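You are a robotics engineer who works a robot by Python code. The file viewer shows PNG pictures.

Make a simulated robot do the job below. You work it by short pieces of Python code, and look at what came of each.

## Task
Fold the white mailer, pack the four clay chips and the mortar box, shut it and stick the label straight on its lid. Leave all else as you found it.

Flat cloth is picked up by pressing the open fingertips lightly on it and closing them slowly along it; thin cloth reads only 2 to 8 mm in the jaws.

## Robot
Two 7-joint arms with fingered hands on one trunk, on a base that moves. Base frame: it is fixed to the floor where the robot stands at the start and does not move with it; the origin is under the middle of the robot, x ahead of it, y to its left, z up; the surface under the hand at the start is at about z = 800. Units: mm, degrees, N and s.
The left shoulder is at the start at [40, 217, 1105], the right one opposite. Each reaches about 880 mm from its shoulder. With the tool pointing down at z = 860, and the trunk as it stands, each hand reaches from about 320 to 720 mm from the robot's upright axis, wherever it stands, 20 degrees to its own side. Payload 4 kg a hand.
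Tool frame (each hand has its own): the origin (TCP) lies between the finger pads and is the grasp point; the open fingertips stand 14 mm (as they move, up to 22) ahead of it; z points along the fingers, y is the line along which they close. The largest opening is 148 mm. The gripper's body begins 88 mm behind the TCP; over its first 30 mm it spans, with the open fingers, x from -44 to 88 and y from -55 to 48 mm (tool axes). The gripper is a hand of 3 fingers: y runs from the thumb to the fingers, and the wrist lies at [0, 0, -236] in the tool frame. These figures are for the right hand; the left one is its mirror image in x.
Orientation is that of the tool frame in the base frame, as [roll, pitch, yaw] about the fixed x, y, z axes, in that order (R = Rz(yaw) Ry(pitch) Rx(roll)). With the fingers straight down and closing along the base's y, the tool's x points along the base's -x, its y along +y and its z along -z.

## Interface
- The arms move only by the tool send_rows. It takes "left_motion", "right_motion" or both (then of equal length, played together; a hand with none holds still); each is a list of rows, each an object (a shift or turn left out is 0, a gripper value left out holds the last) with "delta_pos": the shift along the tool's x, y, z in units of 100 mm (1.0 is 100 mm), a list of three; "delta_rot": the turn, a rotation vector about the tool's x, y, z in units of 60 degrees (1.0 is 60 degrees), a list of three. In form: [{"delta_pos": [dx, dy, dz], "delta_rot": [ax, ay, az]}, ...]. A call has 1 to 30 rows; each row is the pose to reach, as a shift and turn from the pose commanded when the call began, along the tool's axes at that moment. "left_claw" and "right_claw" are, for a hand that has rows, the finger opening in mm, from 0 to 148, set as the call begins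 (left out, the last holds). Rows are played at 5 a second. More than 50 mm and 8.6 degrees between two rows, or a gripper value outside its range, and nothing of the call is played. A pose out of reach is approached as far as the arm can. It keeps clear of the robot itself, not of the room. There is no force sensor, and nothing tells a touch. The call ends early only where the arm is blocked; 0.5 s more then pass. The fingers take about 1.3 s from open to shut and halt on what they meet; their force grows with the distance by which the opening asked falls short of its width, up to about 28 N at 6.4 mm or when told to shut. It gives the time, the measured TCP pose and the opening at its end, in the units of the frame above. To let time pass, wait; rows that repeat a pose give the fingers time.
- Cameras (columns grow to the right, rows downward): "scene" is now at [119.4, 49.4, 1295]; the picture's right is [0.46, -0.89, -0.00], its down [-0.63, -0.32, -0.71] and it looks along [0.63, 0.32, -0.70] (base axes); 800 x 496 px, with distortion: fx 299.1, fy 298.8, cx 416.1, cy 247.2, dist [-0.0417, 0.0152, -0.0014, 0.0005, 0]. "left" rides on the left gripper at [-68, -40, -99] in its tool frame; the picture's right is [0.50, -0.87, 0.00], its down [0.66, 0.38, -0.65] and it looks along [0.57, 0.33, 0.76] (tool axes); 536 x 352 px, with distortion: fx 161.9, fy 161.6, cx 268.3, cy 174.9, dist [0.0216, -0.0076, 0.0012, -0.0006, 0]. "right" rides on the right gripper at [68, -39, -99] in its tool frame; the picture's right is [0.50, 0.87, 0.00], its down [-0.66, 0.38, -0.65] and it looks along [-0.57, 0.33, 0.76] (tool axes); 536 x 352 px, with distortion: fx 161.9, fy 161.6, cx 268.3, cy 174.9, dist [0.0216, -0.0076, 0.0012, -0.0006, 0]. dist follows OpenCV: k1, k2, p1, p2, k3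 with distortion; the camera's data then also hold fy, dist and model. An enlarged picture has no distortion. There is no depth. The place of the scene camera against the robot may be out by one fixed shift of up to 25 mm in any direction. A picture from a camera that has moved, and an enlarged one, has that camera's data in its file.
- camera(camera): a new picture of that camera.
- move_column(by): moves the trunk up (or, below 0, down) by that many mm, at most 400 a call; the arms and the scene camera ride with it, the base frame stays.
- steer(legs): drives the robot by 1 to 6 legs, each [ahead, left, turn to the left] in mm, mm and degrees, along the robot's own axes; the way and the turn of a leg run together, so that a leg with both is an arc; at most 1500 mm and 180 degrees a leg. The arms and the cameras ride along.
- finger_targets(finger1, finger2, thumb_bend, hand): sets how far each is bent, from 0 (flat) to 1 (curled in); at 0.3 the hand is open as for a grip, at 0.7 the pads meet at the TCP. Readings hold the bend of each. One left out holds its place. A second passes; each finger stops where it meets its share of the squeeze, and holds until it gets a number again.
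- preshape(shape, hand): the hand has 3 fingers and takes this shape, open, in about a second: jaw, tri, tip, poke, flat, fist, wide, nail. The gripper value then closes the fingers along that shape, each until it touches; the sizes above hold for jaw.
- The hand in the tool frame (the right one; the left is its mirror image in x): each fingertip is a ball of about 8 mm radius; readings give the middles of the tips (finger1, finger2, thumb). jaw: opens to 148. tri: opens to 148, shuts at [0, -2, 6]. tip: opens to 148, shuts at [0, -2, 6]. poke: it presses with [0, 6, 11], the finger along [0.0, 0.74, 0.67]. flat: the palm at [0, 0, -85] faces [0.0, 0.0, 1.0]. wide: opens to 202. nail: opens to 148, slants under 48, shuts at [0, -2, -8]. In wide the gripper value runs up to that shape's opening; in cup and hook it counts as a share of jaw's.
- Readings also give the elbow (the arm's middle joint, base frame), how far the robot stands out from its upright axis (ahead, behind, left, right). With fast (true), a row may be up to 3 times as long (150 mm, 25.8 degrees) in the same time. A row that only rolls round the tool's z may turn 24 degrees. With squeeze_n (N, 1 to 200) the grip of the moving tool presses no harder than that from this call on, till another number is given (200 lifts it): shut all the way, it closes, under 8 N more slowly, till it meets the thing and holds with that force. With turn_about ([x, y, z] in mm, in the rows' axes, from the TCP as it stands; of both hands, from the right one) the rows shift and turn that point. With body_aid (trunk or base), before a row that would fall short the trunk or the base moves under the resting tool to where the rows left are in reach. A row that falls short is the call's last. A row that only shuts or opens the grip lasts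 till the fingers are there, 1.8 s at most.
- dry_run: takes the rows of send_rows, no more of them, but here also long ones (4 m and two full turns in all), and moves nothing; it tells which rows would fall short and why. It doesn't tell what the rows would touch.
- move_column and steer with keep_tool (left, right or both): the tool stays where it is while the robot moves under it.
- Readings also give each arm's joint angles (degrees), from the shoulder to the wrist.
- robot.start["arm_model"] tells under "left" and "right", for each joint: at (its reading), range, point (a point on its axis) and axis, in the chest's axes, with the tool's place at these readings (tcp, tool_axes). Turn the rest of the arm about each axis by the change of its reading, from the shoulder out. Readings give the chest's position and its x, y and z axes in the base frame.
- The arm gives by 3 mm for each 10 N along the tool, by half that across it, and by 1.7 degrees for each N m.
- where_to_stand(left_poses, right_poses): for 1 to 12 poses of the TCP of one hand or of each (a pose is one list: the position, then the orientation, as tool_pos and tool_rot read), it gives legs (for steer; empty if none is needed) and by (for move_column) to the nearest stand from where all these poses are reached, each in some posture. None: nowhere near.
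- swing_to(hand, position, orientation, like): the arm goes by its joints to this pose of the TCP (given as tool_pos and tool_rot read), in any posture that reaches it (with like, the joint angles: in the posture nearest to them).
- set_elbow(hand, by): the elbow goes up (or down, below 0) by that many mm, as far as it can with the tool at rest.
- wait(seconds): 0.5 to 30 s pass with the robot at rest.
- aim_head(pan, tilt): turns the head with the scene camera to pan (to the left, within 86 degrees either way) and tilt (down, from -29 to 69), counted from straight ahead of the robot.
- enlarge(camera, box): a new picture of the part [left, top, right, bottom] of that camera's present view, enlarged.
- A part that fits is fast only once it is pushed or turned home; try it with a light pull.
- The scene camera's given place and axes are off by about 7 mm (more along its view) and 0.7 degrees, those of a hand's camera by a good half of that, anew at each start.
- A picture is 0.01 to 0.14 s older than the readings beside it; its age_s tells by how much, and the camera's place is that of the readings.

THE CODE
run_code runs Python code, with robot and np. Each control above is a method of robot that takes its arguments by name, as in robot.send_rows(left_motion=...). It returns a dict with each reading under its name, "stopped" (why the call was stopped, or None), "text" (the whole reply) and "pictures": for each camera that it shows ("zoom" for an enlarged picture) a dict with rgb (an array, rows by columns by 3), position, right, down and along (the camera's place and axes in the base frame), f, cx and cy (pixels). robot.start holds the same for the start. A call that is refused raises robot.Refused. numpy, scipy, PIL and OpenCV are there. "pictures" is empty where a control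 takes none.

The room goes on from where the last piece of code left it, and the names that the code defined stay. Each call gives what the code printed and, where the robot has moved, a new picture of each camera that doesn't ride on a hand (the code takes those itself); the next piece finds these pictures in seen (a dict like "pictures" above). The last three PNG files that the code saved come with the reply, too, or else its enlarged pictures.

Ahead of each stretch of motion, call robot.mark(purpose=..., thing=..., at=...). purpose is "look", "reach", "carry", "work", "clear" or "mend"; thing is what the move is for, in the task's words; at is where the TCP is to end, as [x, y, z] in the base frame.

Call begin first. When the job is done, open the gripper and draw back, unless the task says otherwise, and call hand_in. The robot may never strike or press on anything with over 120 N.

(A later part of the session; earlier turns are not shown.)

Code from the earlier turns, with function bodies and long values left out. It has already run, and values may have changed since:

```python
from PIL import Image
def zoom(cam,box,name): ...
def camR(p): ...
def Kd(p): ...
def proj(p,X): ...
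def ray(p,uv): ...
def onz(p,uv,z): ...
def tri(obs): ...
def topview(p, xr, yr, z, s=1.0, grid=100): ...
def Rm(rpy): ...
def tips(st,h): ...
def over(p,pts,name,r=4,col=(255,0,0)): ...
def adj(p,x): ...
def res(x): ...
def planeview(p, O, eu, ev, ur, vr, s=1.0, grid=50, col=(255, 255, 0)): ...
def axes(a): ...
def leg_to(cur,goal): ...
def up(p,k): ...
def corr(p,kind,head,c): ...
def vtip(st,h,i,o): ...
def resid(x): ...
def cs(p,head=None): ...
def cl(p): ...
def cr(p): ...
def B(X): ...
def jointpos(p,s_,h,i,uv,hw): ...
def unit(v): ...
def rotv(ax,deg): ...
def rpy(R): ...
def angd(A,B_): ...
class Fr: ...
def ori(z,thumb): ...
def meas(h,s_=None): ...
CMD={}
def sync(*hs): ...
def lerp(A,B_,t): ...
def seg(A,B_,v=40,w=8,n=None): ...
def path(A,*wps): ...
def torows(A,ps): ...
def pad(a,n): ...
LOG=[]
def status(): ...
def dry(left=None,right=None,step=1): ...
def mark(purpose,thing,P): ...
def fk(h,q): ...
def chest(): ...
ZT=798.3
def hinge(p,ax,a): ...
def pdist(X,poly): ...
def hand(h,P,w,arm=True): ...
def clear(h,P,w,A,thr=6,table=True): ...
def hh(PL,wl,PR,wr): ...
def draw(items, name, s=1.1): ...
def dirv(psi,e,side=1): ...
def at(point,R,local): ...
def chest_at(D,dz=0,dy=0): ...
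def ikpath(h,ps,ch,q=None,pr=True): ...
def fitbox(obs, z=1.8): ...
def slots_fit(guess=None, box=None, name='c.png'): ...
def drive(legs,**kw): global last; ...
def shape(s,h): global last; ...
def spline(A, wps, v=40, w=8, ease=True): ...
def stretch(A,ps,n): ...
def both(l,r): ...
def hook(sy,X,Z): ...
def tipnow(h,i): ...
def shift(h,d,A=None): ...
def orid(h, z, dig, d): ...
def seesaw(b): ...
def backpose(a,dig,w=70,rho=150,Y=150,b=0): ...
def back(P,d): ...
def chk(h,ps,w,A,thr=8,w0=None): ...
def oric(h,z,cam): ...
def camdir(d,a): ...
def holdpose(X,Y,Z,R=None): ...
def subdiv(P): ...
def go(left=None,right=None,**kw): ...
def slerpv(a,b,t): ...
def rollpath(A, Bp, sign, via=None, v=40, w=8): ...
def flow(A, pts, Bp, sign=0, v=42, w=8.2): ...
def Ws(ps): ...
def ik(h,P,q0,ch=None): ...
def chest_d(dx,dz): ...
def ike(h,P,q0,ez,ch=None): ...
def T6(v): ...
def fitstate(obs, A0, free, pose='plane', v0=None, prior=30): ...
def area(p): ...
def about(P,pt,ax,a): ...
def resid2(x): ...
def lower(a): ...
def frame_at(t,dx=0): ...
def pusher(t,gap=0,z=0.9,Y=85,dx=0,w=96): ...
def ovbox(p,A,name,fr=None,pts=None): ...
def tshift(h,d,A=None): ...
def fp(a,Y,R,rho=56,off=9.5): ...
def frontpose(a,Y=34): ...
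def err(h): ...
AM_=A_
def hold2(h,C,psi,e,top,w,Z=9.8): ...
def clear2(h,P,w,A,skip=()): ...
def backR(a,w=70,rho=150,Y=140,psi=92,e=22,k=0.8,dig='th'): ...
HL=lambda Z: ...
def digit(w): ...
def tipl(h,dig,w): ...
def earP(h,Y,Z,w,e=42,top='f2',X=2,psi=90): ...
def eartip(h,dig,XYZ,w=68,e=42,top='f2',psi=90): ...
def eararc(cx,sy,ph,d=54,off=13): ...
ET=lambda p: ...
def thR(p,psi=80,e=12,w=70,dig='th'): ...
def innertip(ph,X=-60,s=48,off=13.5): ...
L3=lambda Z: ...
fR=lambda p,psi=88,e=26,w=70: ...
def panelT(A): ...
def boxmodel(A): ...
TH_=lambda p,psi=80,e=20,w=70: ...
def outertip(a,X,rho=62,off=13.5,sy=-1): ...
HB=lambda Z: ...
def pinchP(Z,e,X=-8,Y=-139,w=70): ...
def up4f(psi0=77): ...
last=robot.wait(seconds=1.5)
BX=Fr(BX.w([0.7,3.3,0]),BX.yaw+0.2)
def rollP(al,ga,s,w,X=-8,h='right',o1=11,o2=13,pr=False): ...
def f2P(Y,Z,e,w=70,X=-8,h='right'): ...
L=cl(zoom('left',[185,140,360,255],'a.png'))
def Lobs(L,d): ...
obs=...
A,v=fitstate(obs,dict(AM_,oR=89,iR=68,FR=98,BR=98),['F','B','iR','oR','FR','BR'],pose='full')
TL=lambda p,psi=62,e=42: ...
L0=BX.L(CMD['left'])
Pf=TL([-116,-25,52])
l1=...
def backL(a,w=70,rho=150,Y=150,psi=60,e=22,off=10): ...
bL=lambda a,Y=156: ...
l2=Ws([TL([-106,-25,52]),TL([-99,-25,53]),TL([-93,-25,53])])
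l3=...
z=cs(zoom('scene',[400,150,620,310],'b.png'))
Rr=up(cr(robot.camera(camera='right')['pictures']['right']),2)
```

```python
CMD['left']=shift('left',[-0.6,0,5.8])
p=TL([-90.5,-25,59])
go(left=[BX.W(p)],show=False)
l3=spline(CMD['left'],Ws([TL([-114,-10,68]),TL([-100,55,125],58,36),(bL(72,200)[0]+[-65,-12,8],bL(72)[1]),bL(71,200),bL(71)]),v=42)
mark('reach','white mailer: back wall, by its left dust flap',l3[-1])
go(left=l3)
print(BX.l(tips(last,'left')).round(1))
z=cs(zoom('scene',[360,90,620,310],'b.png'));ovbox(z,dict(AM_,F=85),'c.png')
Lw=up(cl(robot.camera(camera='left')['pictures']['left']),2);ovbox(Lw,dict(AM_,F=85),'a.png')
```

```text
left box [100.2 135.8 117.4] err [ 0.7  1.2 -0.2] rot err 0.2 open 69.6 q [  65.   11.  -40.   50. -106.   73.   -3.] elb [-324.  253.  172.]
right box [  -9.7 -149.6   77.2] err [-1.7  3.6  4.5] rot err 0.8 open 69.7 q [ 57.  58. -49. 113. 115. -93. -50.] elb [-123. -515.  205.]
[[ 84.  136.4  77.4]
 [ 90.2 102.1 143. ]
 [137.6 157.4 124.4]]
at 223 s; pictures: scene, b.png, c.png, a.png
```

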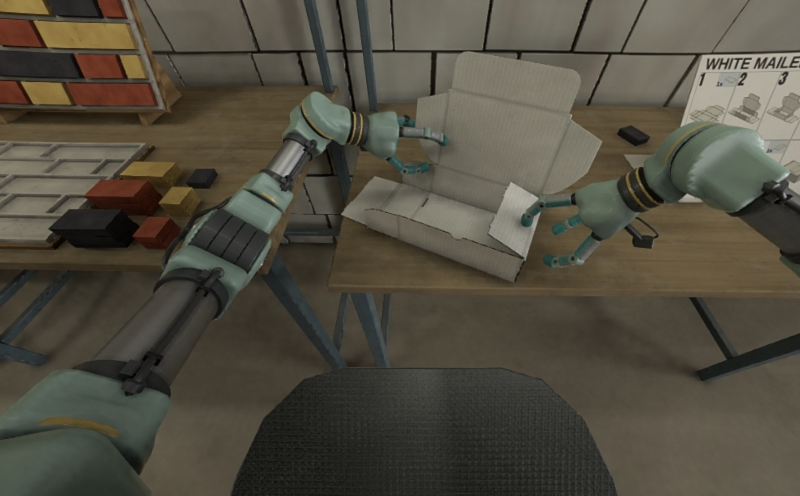

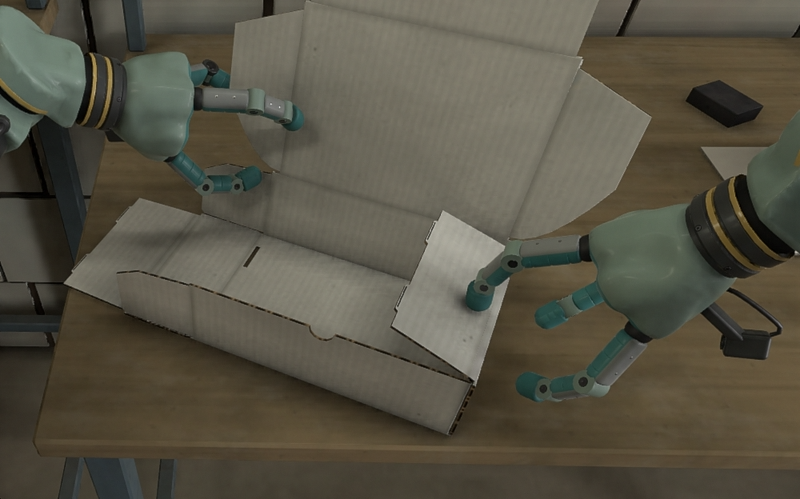

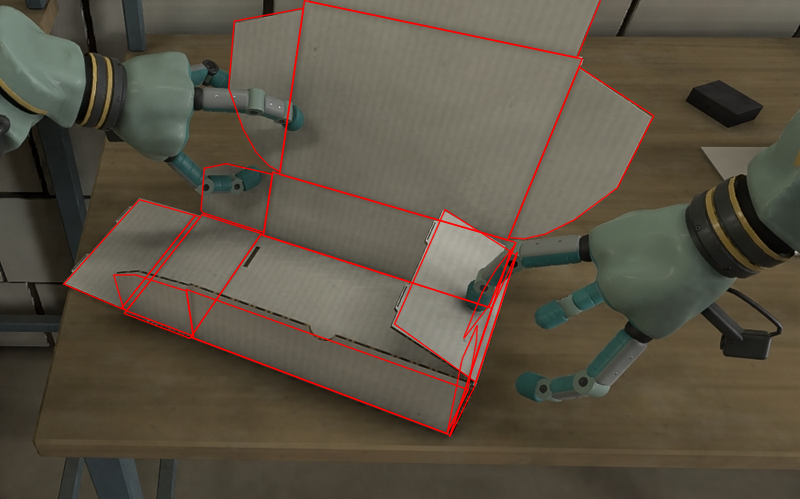

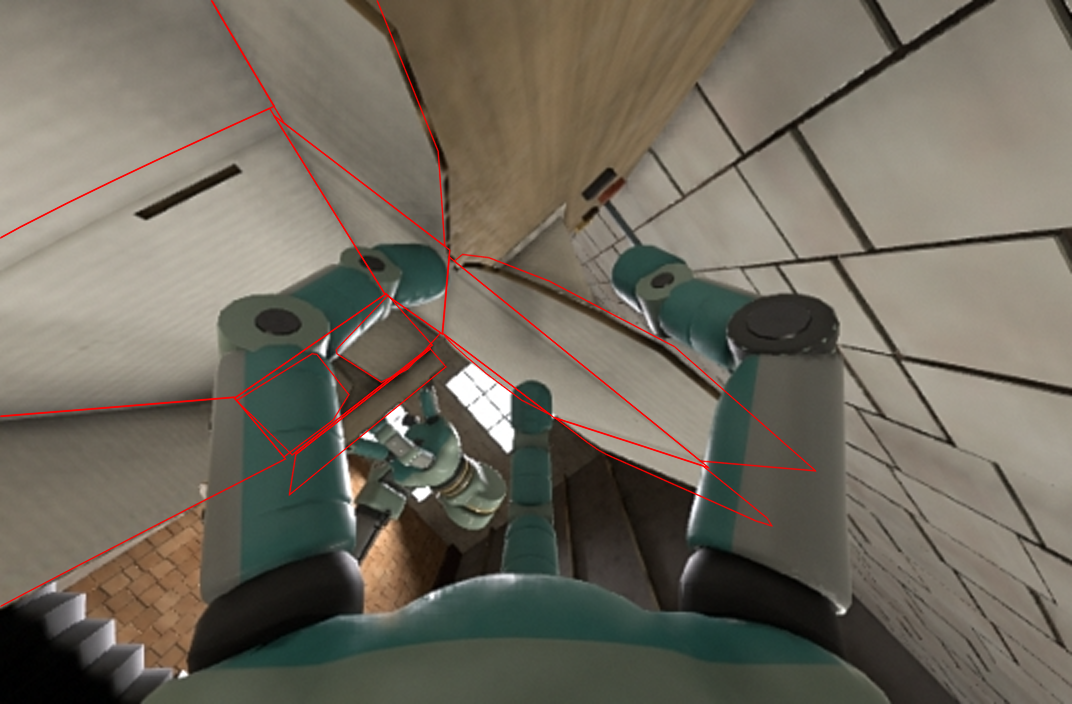

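```python
ps=Ws([bL(a) for a in (75,79,83,86,88)])
mark('work','white mailer: hold the back wall upright',ps[-1])
go(left=ps)
A=dict(AM_,F=89,B=90,iR=75,FR=91,BR=91)
z=cs(zoom('scene',[360,90,620,310],'b.png'));ovbox(z,A,'c.png')
Lw=up(cl(robot.camera(camera='left')['pictures']['left']),2);ovbox(Lw,A,'a.png')
```

```text
left box [ 59.7 135.7 128.4] err [-1.2  1.1  0. ] rot err 0.2 open 69.0 q [  60.   17.  -38.   67. -110.   74.    7.] elb [-360.  278.  147.]
right box [  -9.8 -151.2   76. ] err [-1.8  2.   3.3] rot err 0.3 open 69.8 q [ 57.  58. -49. 113. 116. -93. -50.] elb [-122. -515.  206.]
at 225 s; pictures: scene, b.png, c.png, a.png
```

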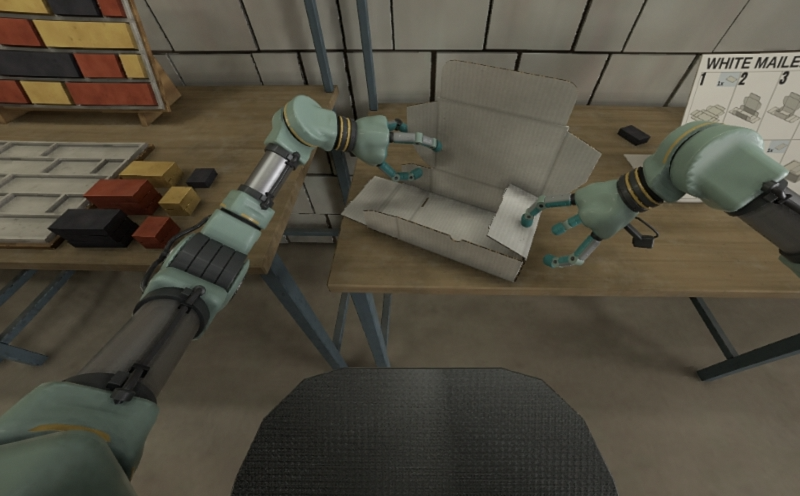

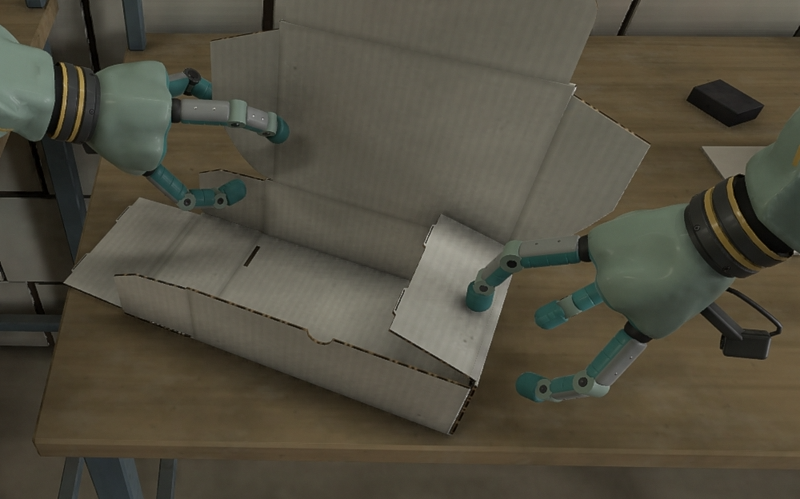

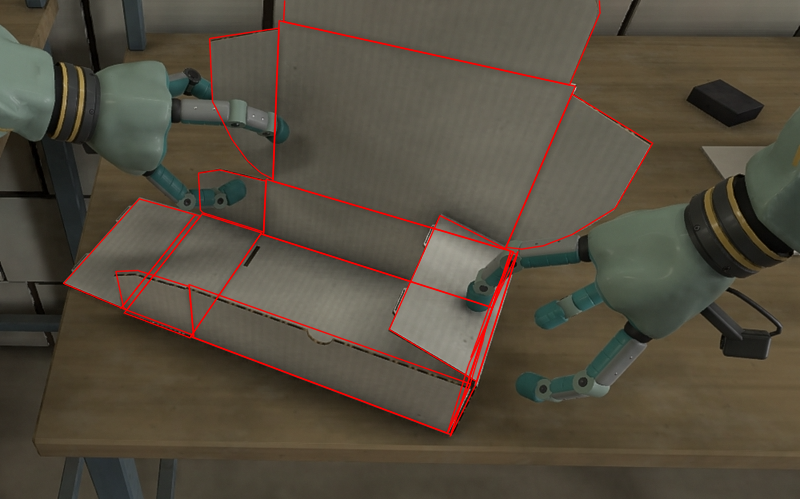

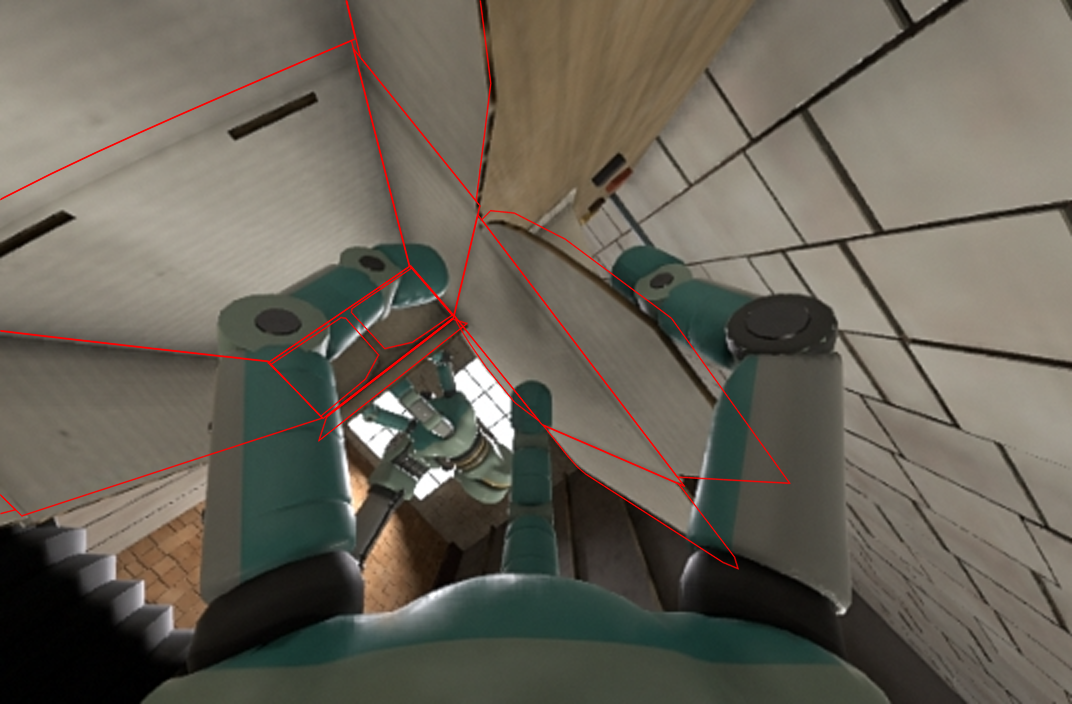

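```python
AM_.update(F=87,B=89.5,iR=74,FR=91,BR=91,oR=89)
CMD['right']=shift('right',[-1.5,2,2])
b=Ws([f2P(-106,87.5,60),f2P(-96,84.5,60),f2P(-85,80,61),f2P(-80,72,66)])
mark('work','white mailer: roll the right inner wall down',b[-1])
go(right=b)
print(BX.l(tips(last,'right')).round(1))
A=dict(AM_,iR=110,sR=105)
z=cs(zoom('scene',[440,150,660,310],'b.png'));ovbox(z,A,'c.png')
Lw=cl(zoom('left',[120,120,260,225],'a.png'))
```

```text
left box [ 59.6 133.6 127.3] err [-1.3 -1.  -1.1] rot err 0.3 open 70.1 q [  60.   17.  -38.   68. -110.   74.    8.] elb [-360.  280.  147.]
right box [  -6.9 -122.2   60. ] err [ 1.1 -0.5  0. ] rot err 0.6 open 69.6 q [  62.   51.  -56.  110.  113. -100.  -42.] elb [ -99. -476.  204.]
[[ -42.7 -140.3   46.1]
 [  -5.4  -81.7   71.9]
 [  30.1 -138.5   46. ]]
at 226 s; pictures: scene, b.png, c.png, a.png
```

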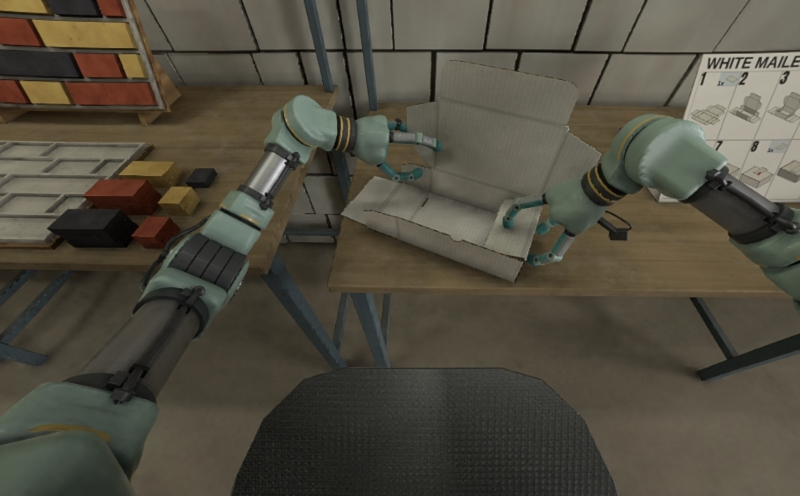

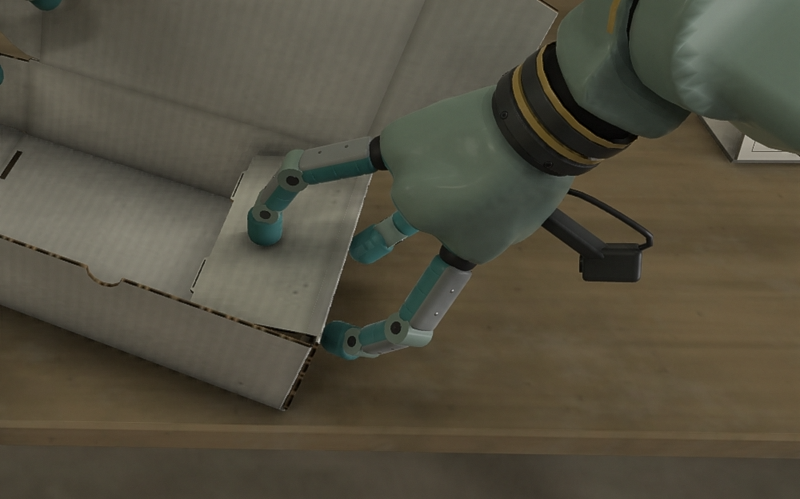

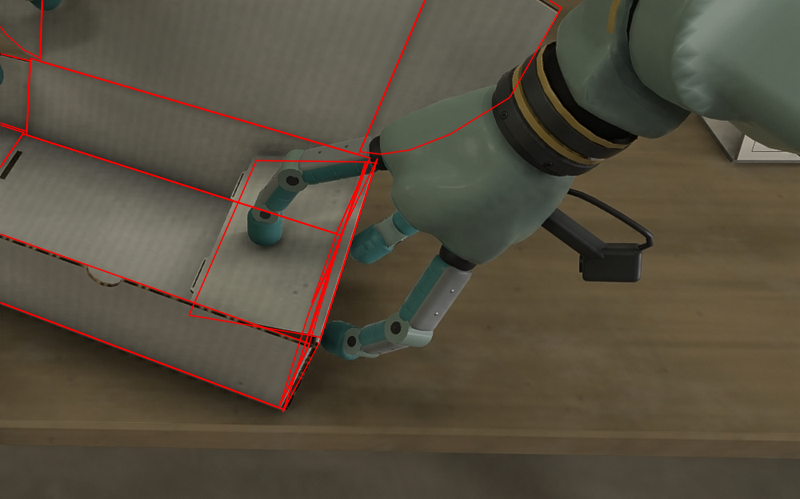

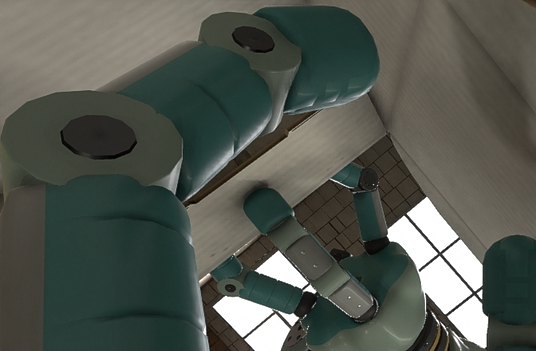

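```python
b=Ws([f2P(-77.5,62,72),f2P(-76,51,78),f2P(-75,40,84)])
r=dry(right=b)
if 'every row' in r['text']:
    go(right=b)
    print(BX.l(tips(last,'right')).round(1))
    A=dict(AM_,iR=140,sR=95)
    z=cs(zoom('scene',[440,170,620,300],'b.png'));ovbox(z,A,'c.png')
    Rr=up(cr(robot.camera(camera='right')['pictures']['right']),2);ovbox(Rr,A,'a.png')
```

```text
every row is in reach
right fingertips at the last pose, as now bent (base frame): [[174.0, 427.0, 830.0], [212.0, 491.0, 837.0], [248.0, 428.0, 830.0]]
left box [ 59.3 133.8 127.3] err [-1.6 -0.8 -1.1] rot err 0.2 open 70.9 q [  60.   17.  -38.   68. -110.   74.    8.] elb [-359.  281.  143.]
right box [  -7.4 -117.2   41. ] err [ 0.6  1.2 -0.5] rot err 0.6 open 70.0 q [  74.   43.  -71.  104.  119. -116.  -28.] elb [ -71. -412.  234.]
[[ -43.2 -138.6   33.3]
 [  -8.2  -73.9   40.5]
 [  29.6 -137.    32.7]]
at 228 s; pictures: scene, b.png, c.png, a.png
```

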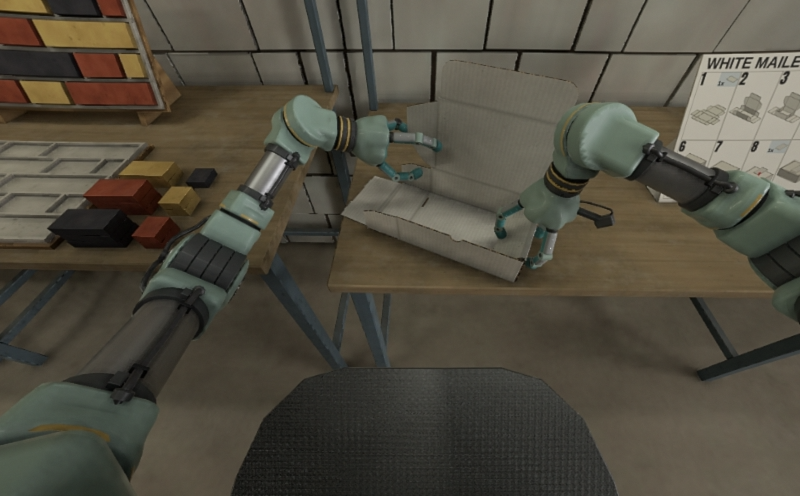

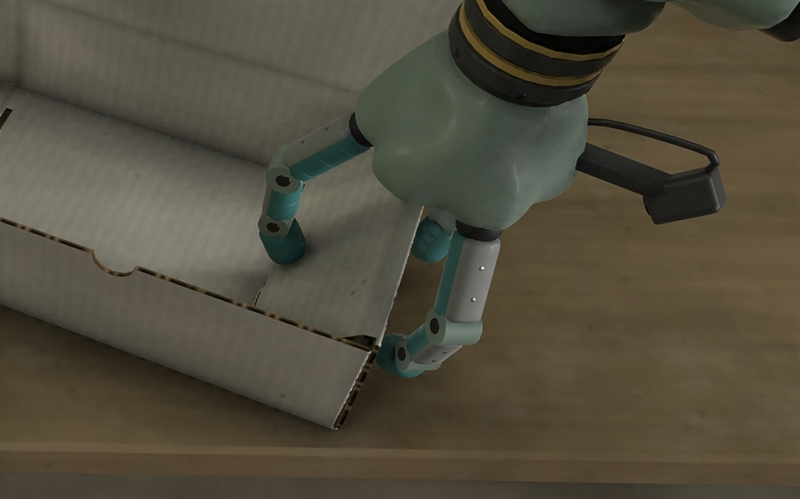

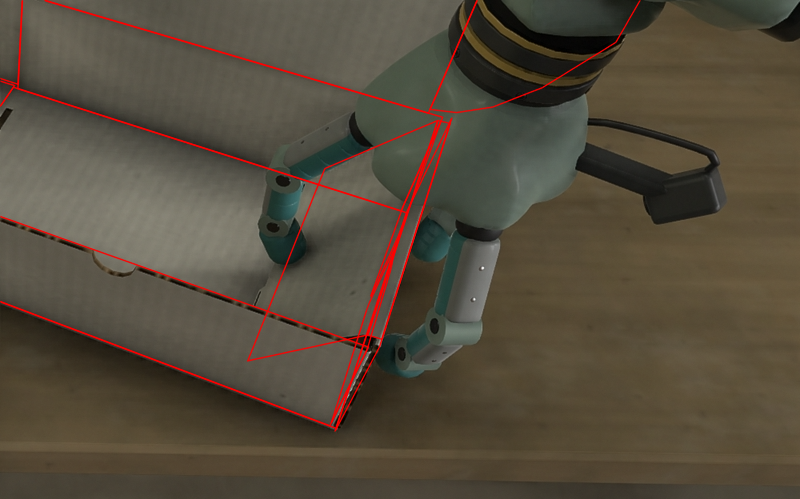

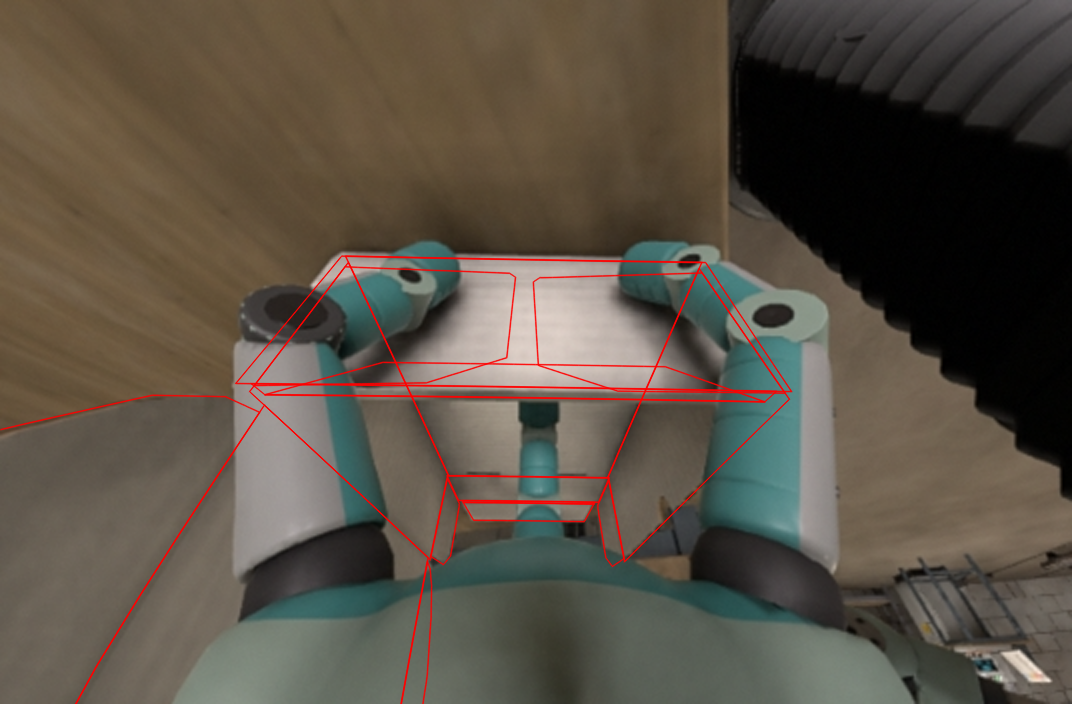

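```python
mark('work','white mailer: press the right inner wall out against the ears',CMD['right'])
last=robot.finger_targets(finger2=0.8,hand='right');status();print(last['right_bend'],BX.l(tips(last,'right')).round(1))
print([l for l in last['text'].split('\n') if 'click' in l.lower() or 'sound' in l.lower() or 'heard' in l.lower()])
A=dict(AM_,iR=180,sR=90,oR=90)
z=cs(zoom('scene',[460,190,580,290],'b.png'));ovbox(z,A,'c.png')
Lw=cl(zoom('left',[120,120,260,225],'a.png'))
```

```text
left box [ 59.3 134.1 127.2] err [-1.6 -0.5 -1.2] rot err 0.2 open 69.7 q [  60.   17.  -38.   68. -110.   74.    8.] elb [-359.  281.  143.]
right box [  -6.6 -116.9   40.6] err [ 1.4  1.5 -0.9] rot err 0.5 open 59.2 q [  74.   43.  -71.  104.  119. -116.  -28.] elb [ -71. -412.  234.]
[0.51, 0.54, 0.51] [[ -42.5 -138.4   33. ]
 [  -6.9  -80.9   35.9]
 [  30.4 -136.7   32.3]]
[]
at 229 s; pictures: scene, b.png, c.png, a.png
```

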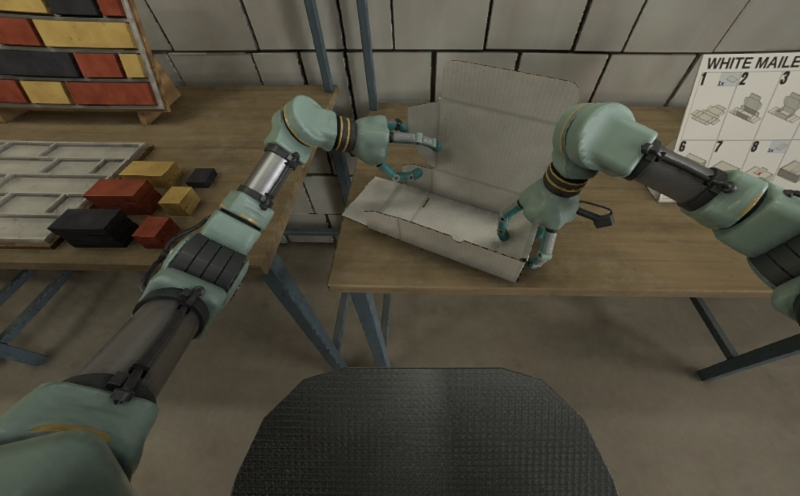

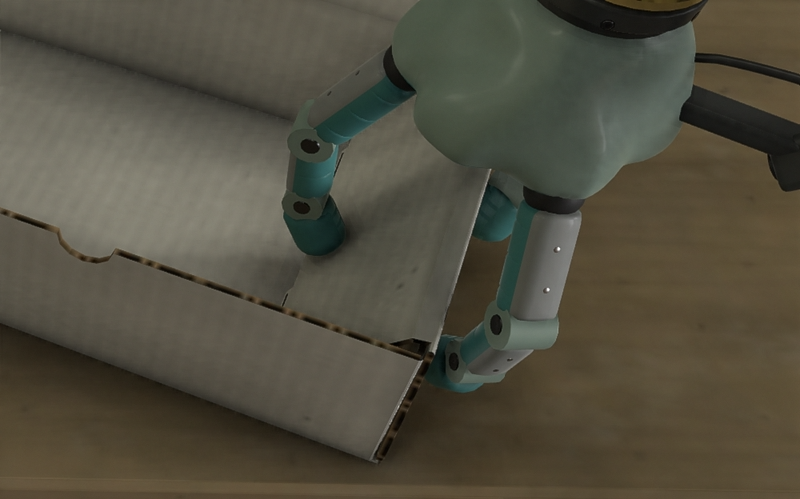

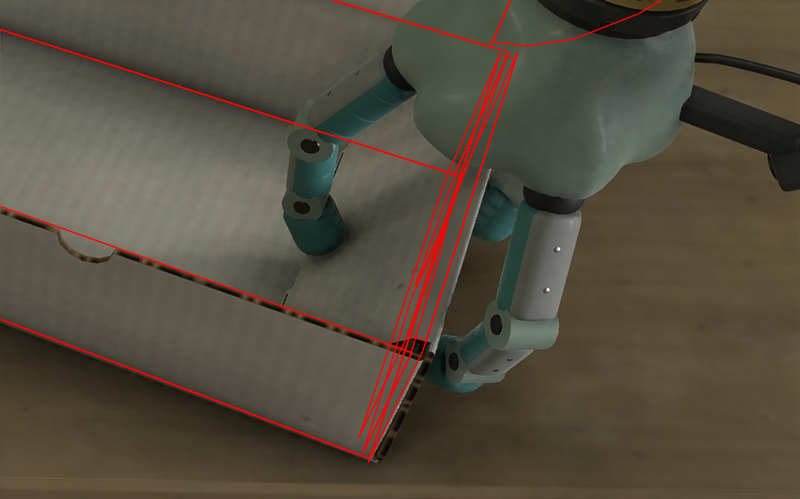

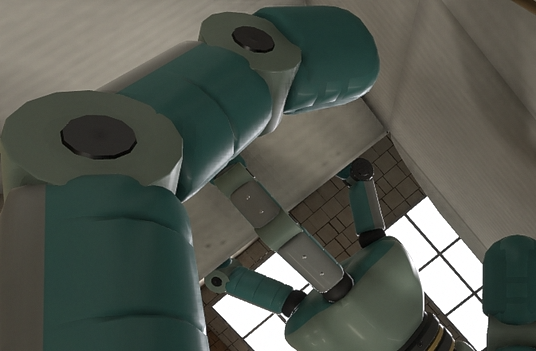

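```python
S=cs(robot.camera(camera='scene')['pictures']['scene'])
u=proj(S,BX.w([-80,-122,60]))[0];print(u)
z4=cs(zoom('scene',[int(u[0])-32,int(u[1])-20,int(u[0])+32,int(u[1])+20],'a.png'))
Rr=up(cr(robot.camera(camera='right')['pictures']['right']),2);ovbox(Rr,dict(AM_,iR=140,sR=95,oR=87),'b.png')
print(last['text'])
print([t for t in LOG if 'squeez' in t][-1:])
```

```text
[520.99 263.01]
t: 228.5
left_tool_pos: [276.3, 700.4, 925.5]
left_tool_rot: [-151.5, -62.4, -78.2]
left_opening: 69.7
left_shape: jaw
left_bend: [0.51, 0.51, 0.51]
left_fingertips: [[-37.3, 21.0, 5.7], [37.0, 22.1, 5.8], [0.9, -43.4, 5.7]]
left_joint angles: [59.9, 17.0, -37.8, 67.6, -110.3, 74.0, 7.7]
left_elbow: [-142.3, 846.5, 940.9]
right_tool_pos: [210.6, 449.3, 838.9]
right_tool_rot: [177.2, 5.3, -119.6]
right_opening: 59.2
right_shape: fingers
right_bend: [0.51, 0.54, 0.51]
right_fingertips: [[36.9, 20.3, 5.2], [-30.6, 17.7, 8.4], [-0.3, -42.3, 6.3]]
right_joint angles: [73.8, 42.6, -70.8, 103.9, 119.1, -116.0, -27.8]
right_elbow: [146.4, 153.9, 1031.8]
trunk travel left (down, up): [-273.0, 233.0]
robot x, y, heading: [-335.9, 410.8, 25.7]
stands out: [738.0, 276.0, 384.0, 518.0]
chest position: [-328.8, 416.8, 1101.0]
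chest axes: [[0.9014, 0.4331, -0.0049], [-0.4331, 0.9014, 0.0003], [0.0045, 0.0019, 1.0]]
head pan, tilt: [0.0, 52.0]
[]
at 229 s; pictures: a.png, b.png
```

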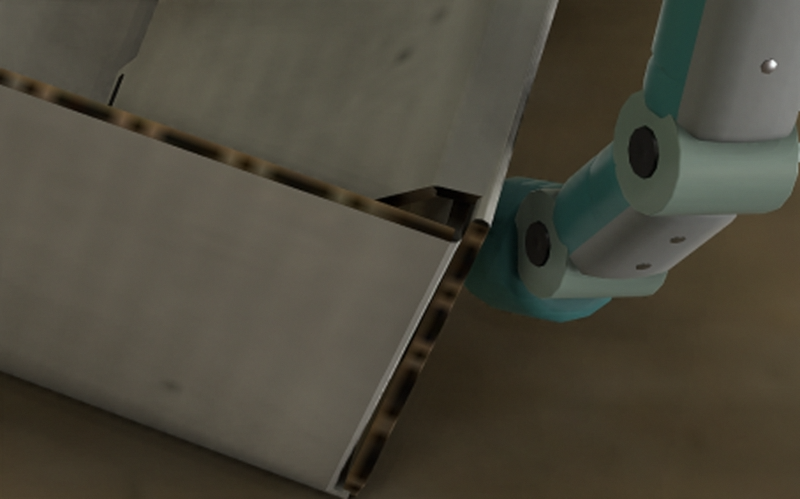

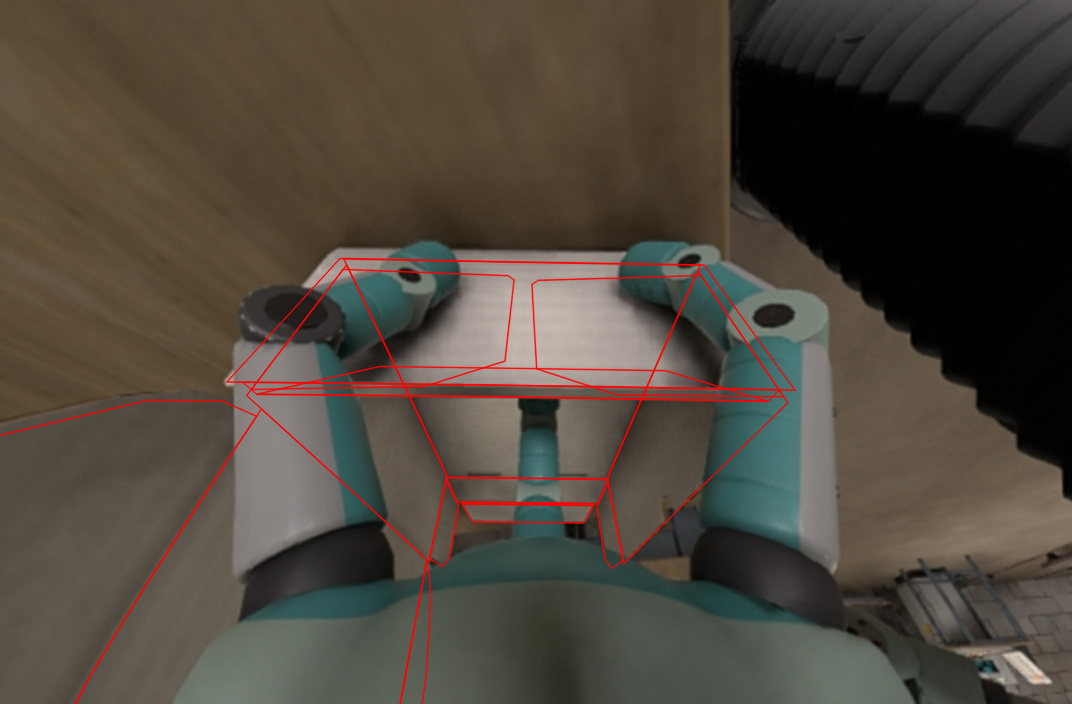

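```python
CMD['right']=shift('right',[1,1.2,0])
p=pinchP(31,86,X=-7,Y=-137.5,w=44)
go(right=[BX.W(p)]*2,rc=44,squeeze_n=200)
print(last['right_shape'],last['right_bend'],BX.l(tips(last,'right')).round(1))
z=cs(zoom('scene',[460,190,580,290],'b.png'));ovbox(z,dict(AM_,iR=162,sR=90,oR=88),'c.png')
```

```text
left box [ 59.5 133.7 127.1] err [-1.4 -0.9 -1.3] rot err 0.2 open 69.7 q [  60.   17.  -38.   68. -110.   74.    8.] elb [-359.  281.  143.]
right box [  -7.6 -121.9   36.5] err [-0.6  1.  -1.5] rot err 0.4 open 45.1 q [  74.   42.  -72.  104.  120. -117.  -27.] elb [ -70. -412.  235.]
wide [0.59, 0.62, 0.56] [[ -32.1 -137.8   29.9]
 [  -7.4  -99.1   32.2]
 [  20.3 -136.7   29.7]]
at 230 s; pictures: scene, b.png, c.png
```

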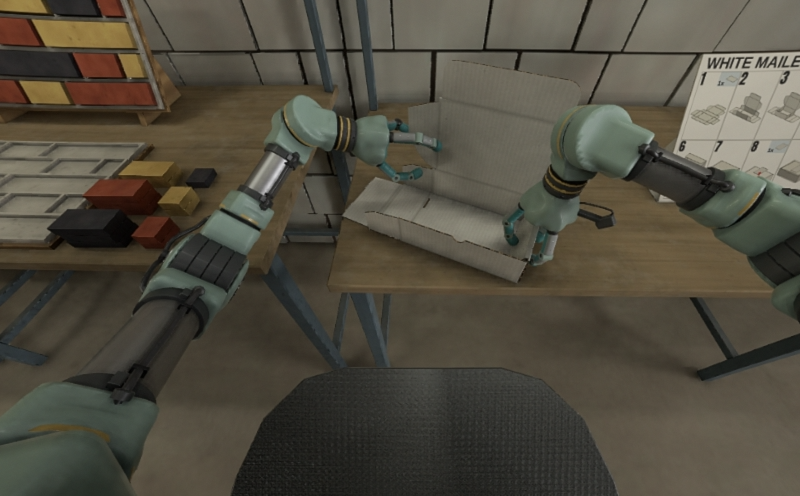

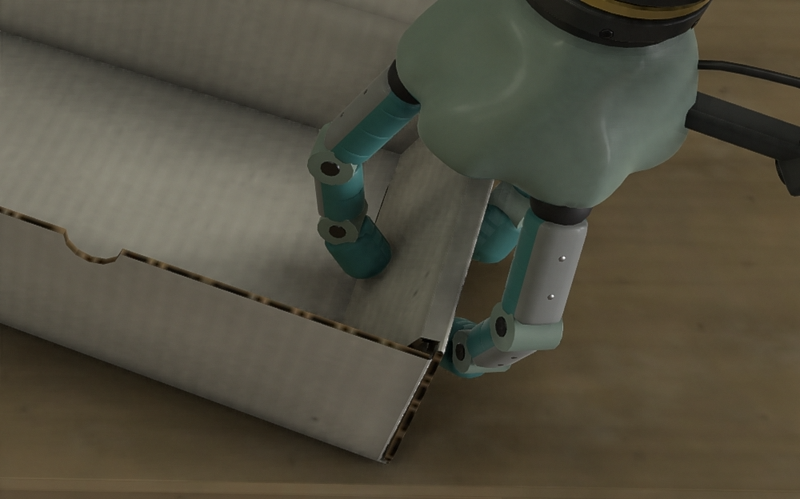

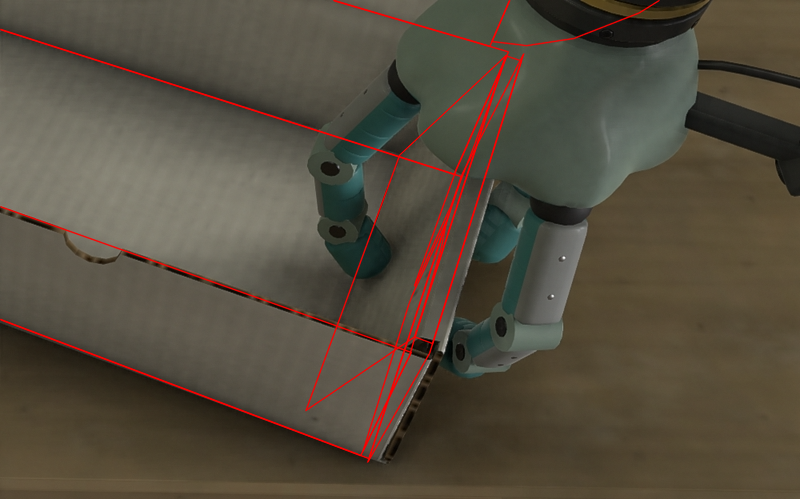

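```python
p=pinchP(30,88,X=-7,Y=-138.5,w=17)
go(right=[BX.W(p)]*3,rc=0)
print(last['right_shape'],last['right_bend'],BX.l(tips(last,'right')).round(1));print(last['text'][-300:])
z=cs(zoom('scene',[460,190,580,290],'b.png'))
Lw=cl(zoom('left',[90,90,260,225],'a.png'))
```

```text
left box [ 59.5 133.8 127.1] err [-1.4 -0.8 -1.3] rot err 0.3 open 69.7 q [  60.   17.  -38.   68. -110.   74.    8.] elb [-359.  281.  143.]
right box [  -7.9 -130.8   35.2] err [-0.9 -0.4 -1.1] rot err 0.5 open 38.7 q [  75.   43.  -74.  104.  120. -118.  -26.] elb [ -72. -414.  240.]
wide [0.64, 0.63, 0.59] [[ -25.3 -144.2   32.5]
 [  -8.7 -109.5   31.3]
 [  14.3 -143.5   30.8]]
230.0, -170.0]
trunk travel left (down, up): [-273.0, 233.0]
robot x, y, heading: [-335.9, 410.8, 25.7]
stands out: [738.0, 276.0, 384.0, 517.0]
chest position: [-328.5, 416.5, 1101.0]
chest axes: [[0.9014, 0.433, -0.0051], [-0.433, 0.9014, 0.0006], [0.0049, 0.0016, 1.0]]
head pan, tilt: [0.0, 52.0]
at 231 s; pictures: scene, b.png, a.png
```

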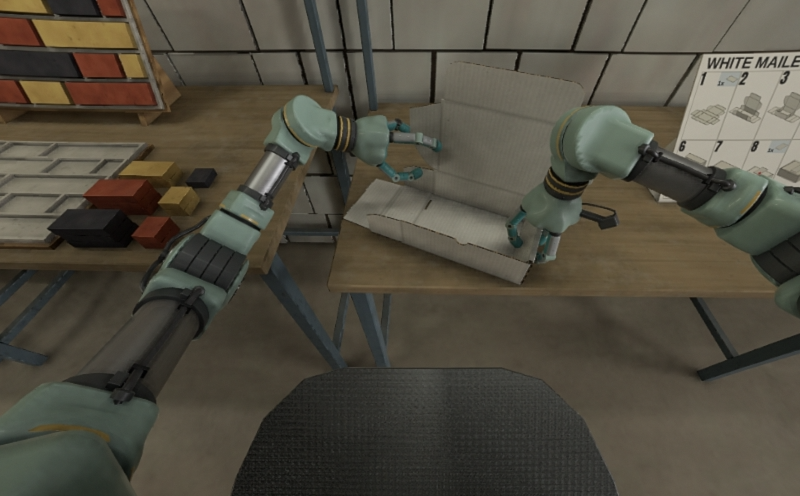

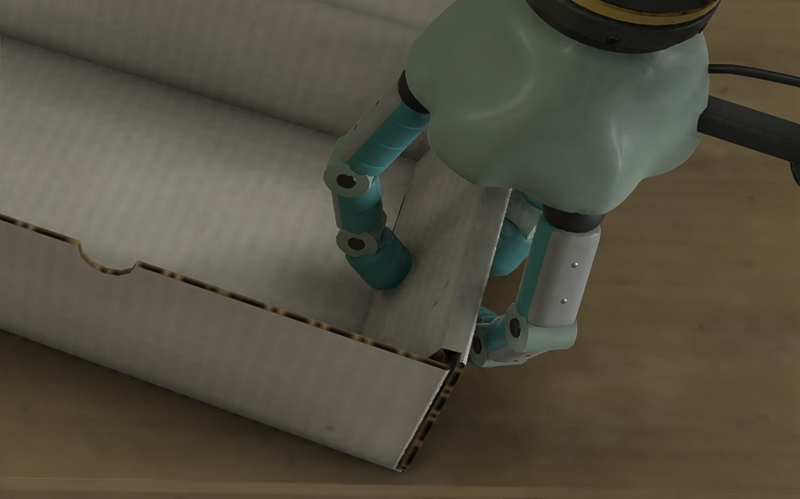

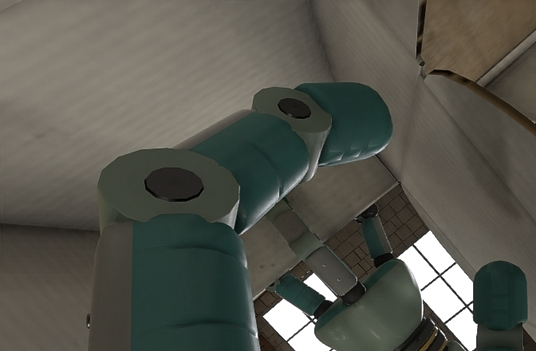

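```python
S=cs(robot.camera(camera='scene')['pictures']['scene'])
z4=cs(zoom('scene',[495,210,555,250],'a.png'))
z=cs(zoom('scene',[340,150,580,300],'b.png'))
Rr=up(cr(robot.camera(camera='right')['pictures']['right']),2);Image.fromarray(Rr['rgb']).save('c.png')
```

```text
at 231 s; pictures: a.png, b.png, c.png
```

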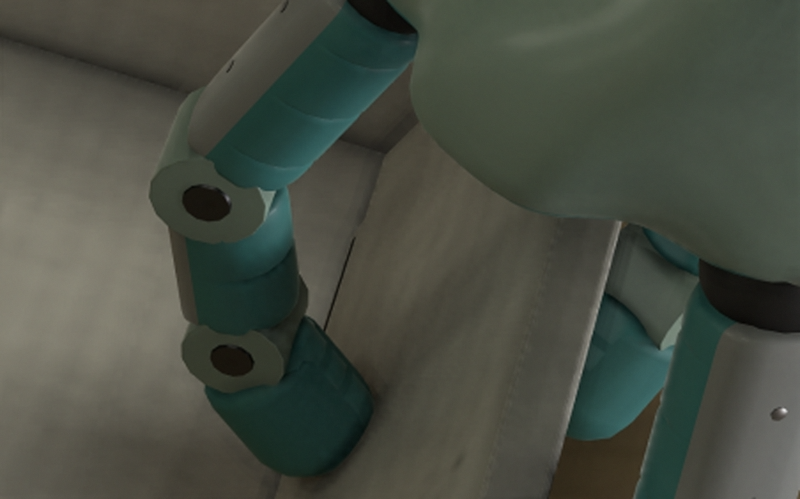

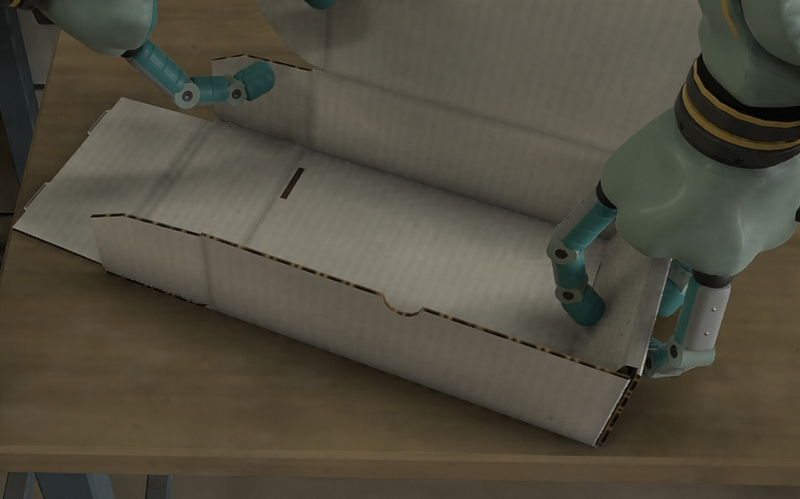

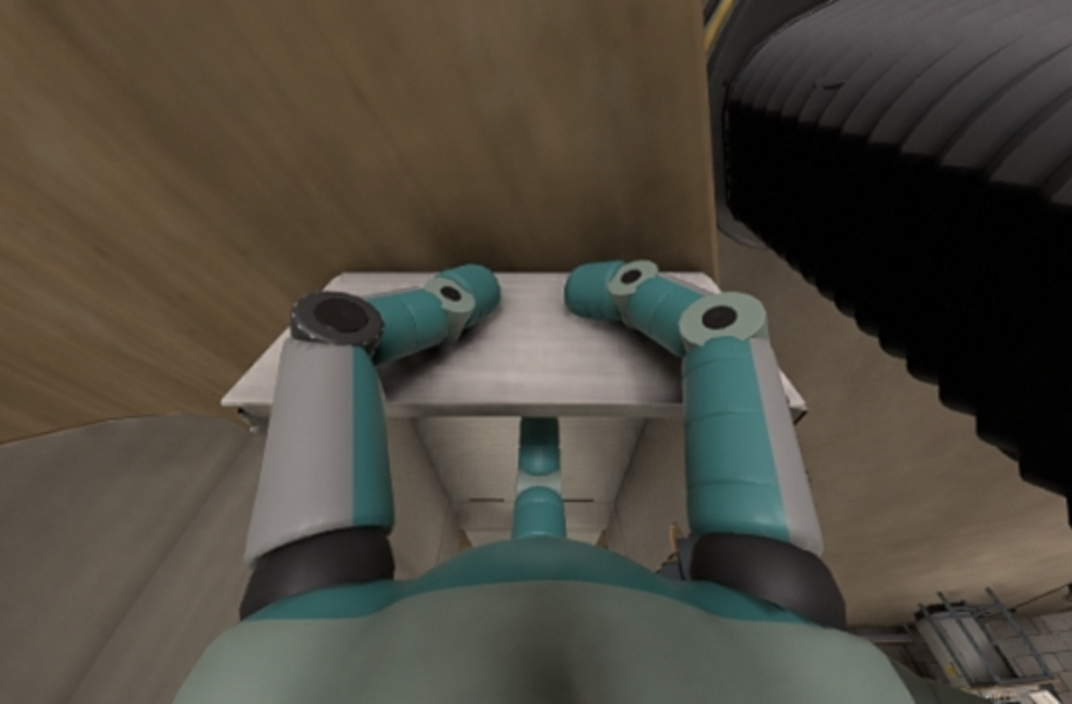

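```python
obs=[(z,(14,230),'iL',(-75.3,276.3)),(z,(122,97),'iL',(75.3,276.3)),(z,(292,183),'base',(43.3,119.6)),(z,(627,378),'F',(-154.3,-122.5,.9)),(z,(402,303),'F',(-154.3,0,.9)),(z,(597,446),'oR',(-83,-125.7,.9)),(z,(639,376),'oR',(-83,-199,.9)),(z4,(385,152),'iR',(75.3,-276.3,0)),(z4,(275,490),'iR',(-8,-276.3,0)),(z,(322,70),'B',(154.3,115))]
A,v=fitstate(obs[:8]+obs[9:],dict(AM_,iR=167,sR=90,oR=89),['F','B','iR','oR'])
ovbox(z,A,'b.png');ovbox(z4,A,'a.png')
print('bottom corner on floor',np.linalg.inv(A['T'])@np.r_[BX.l(onz(z4,(385,152),ZT+3)[0]),1],np.linalg.inv(A['T'])@np.r_[BX.l(onz(z4,(275,490),ZT+3)[0]),1])
print('tips',(np.linalg.inv(A['T'])@np.c_[BX.l(tips(last,'right')),np.ones(3)].T).T.round(1))
```

```text
res mm [2.7 0.8 0.3 0.7 0.4 0.9 0.8 0.3 1. ]
pose [ -1.6 -10.7   0.    0.    0.    1.2] {'F': 85.0, 'B': 89.4, 'iR': 161.9, 'oR': 88.8}
bottom corner on floor [ 79.72 -96.82   3.     1.  ] [ -4.36 -96.61   3.     1.  ]
tips [[ -26.3 -133.    32.5    1. ]
 [  -9.1  -98.6   31.3    1. ]
 [  13.3 -133.1   30.8    1. ]]
at 231 s; pictures: b.png, a.png
```

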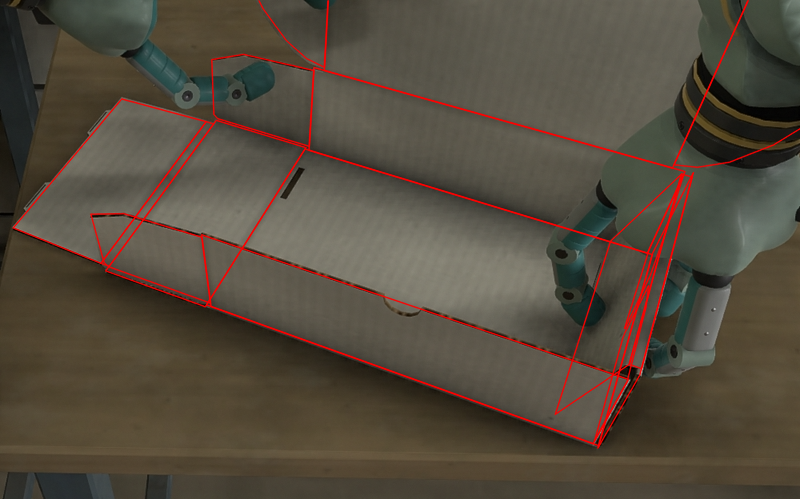

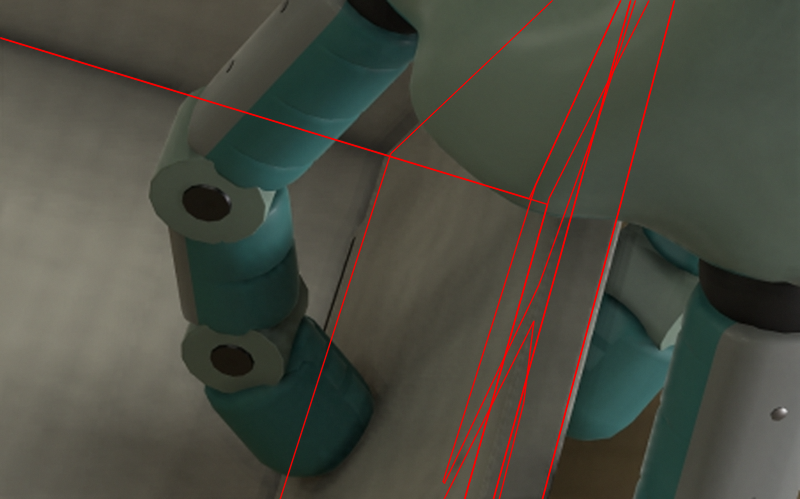

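```python
BX=Fr(BX.w([v[0],v[1],0]),BX.yaw+v[5]);AM_.update(F=86,B=89.5,iR=162,sR=100,oR=89,FR=90,BR=90)
ps=[shift('right',[0,0,-5]),shift('right',[0,0,-10]),shift('right',[0,0,-14]),shift('right',[0,0,-14]),shift('right',[0,0,-12.5]),shift('right',[0,0,-12.5])]
go(right=ps,rc=0)
print(last['right_bend'],BX.l(tips(last,'right')).round(1),last['right_fingertips'])
z4=cs(zoom('scene',[490,205,560,255],'a.png'))
```

```text
left box [ 64.  143.4 127.3] err [-1.5 -0.7 -1.1] rot err 0.2 open 69.7 q [  60.   17.  -38.   67. -110.   74.    8.] elb [-353.  294.  146.]
right box [  -7.1 -120.5   26.3] err [ 0.7 -0.9  2.5] rot err 0.7 open 33.1 q [  74.   43.  -73.  103.  119. -118.  -26.] elb [ -78. -400.  231.]
[0.74, 0.71, 0.62] [[  -7.7 -129.9   30.4]
 [  -9.4 -110.8   26.8]
 [   5.5 -128.3   26.5]] [[8.3, -4.3, -4.5], [-7.1, 7.0, -0.2], [0.2, -14.8, -0.3]]
at 233 s; pictures: scene, a.png
```

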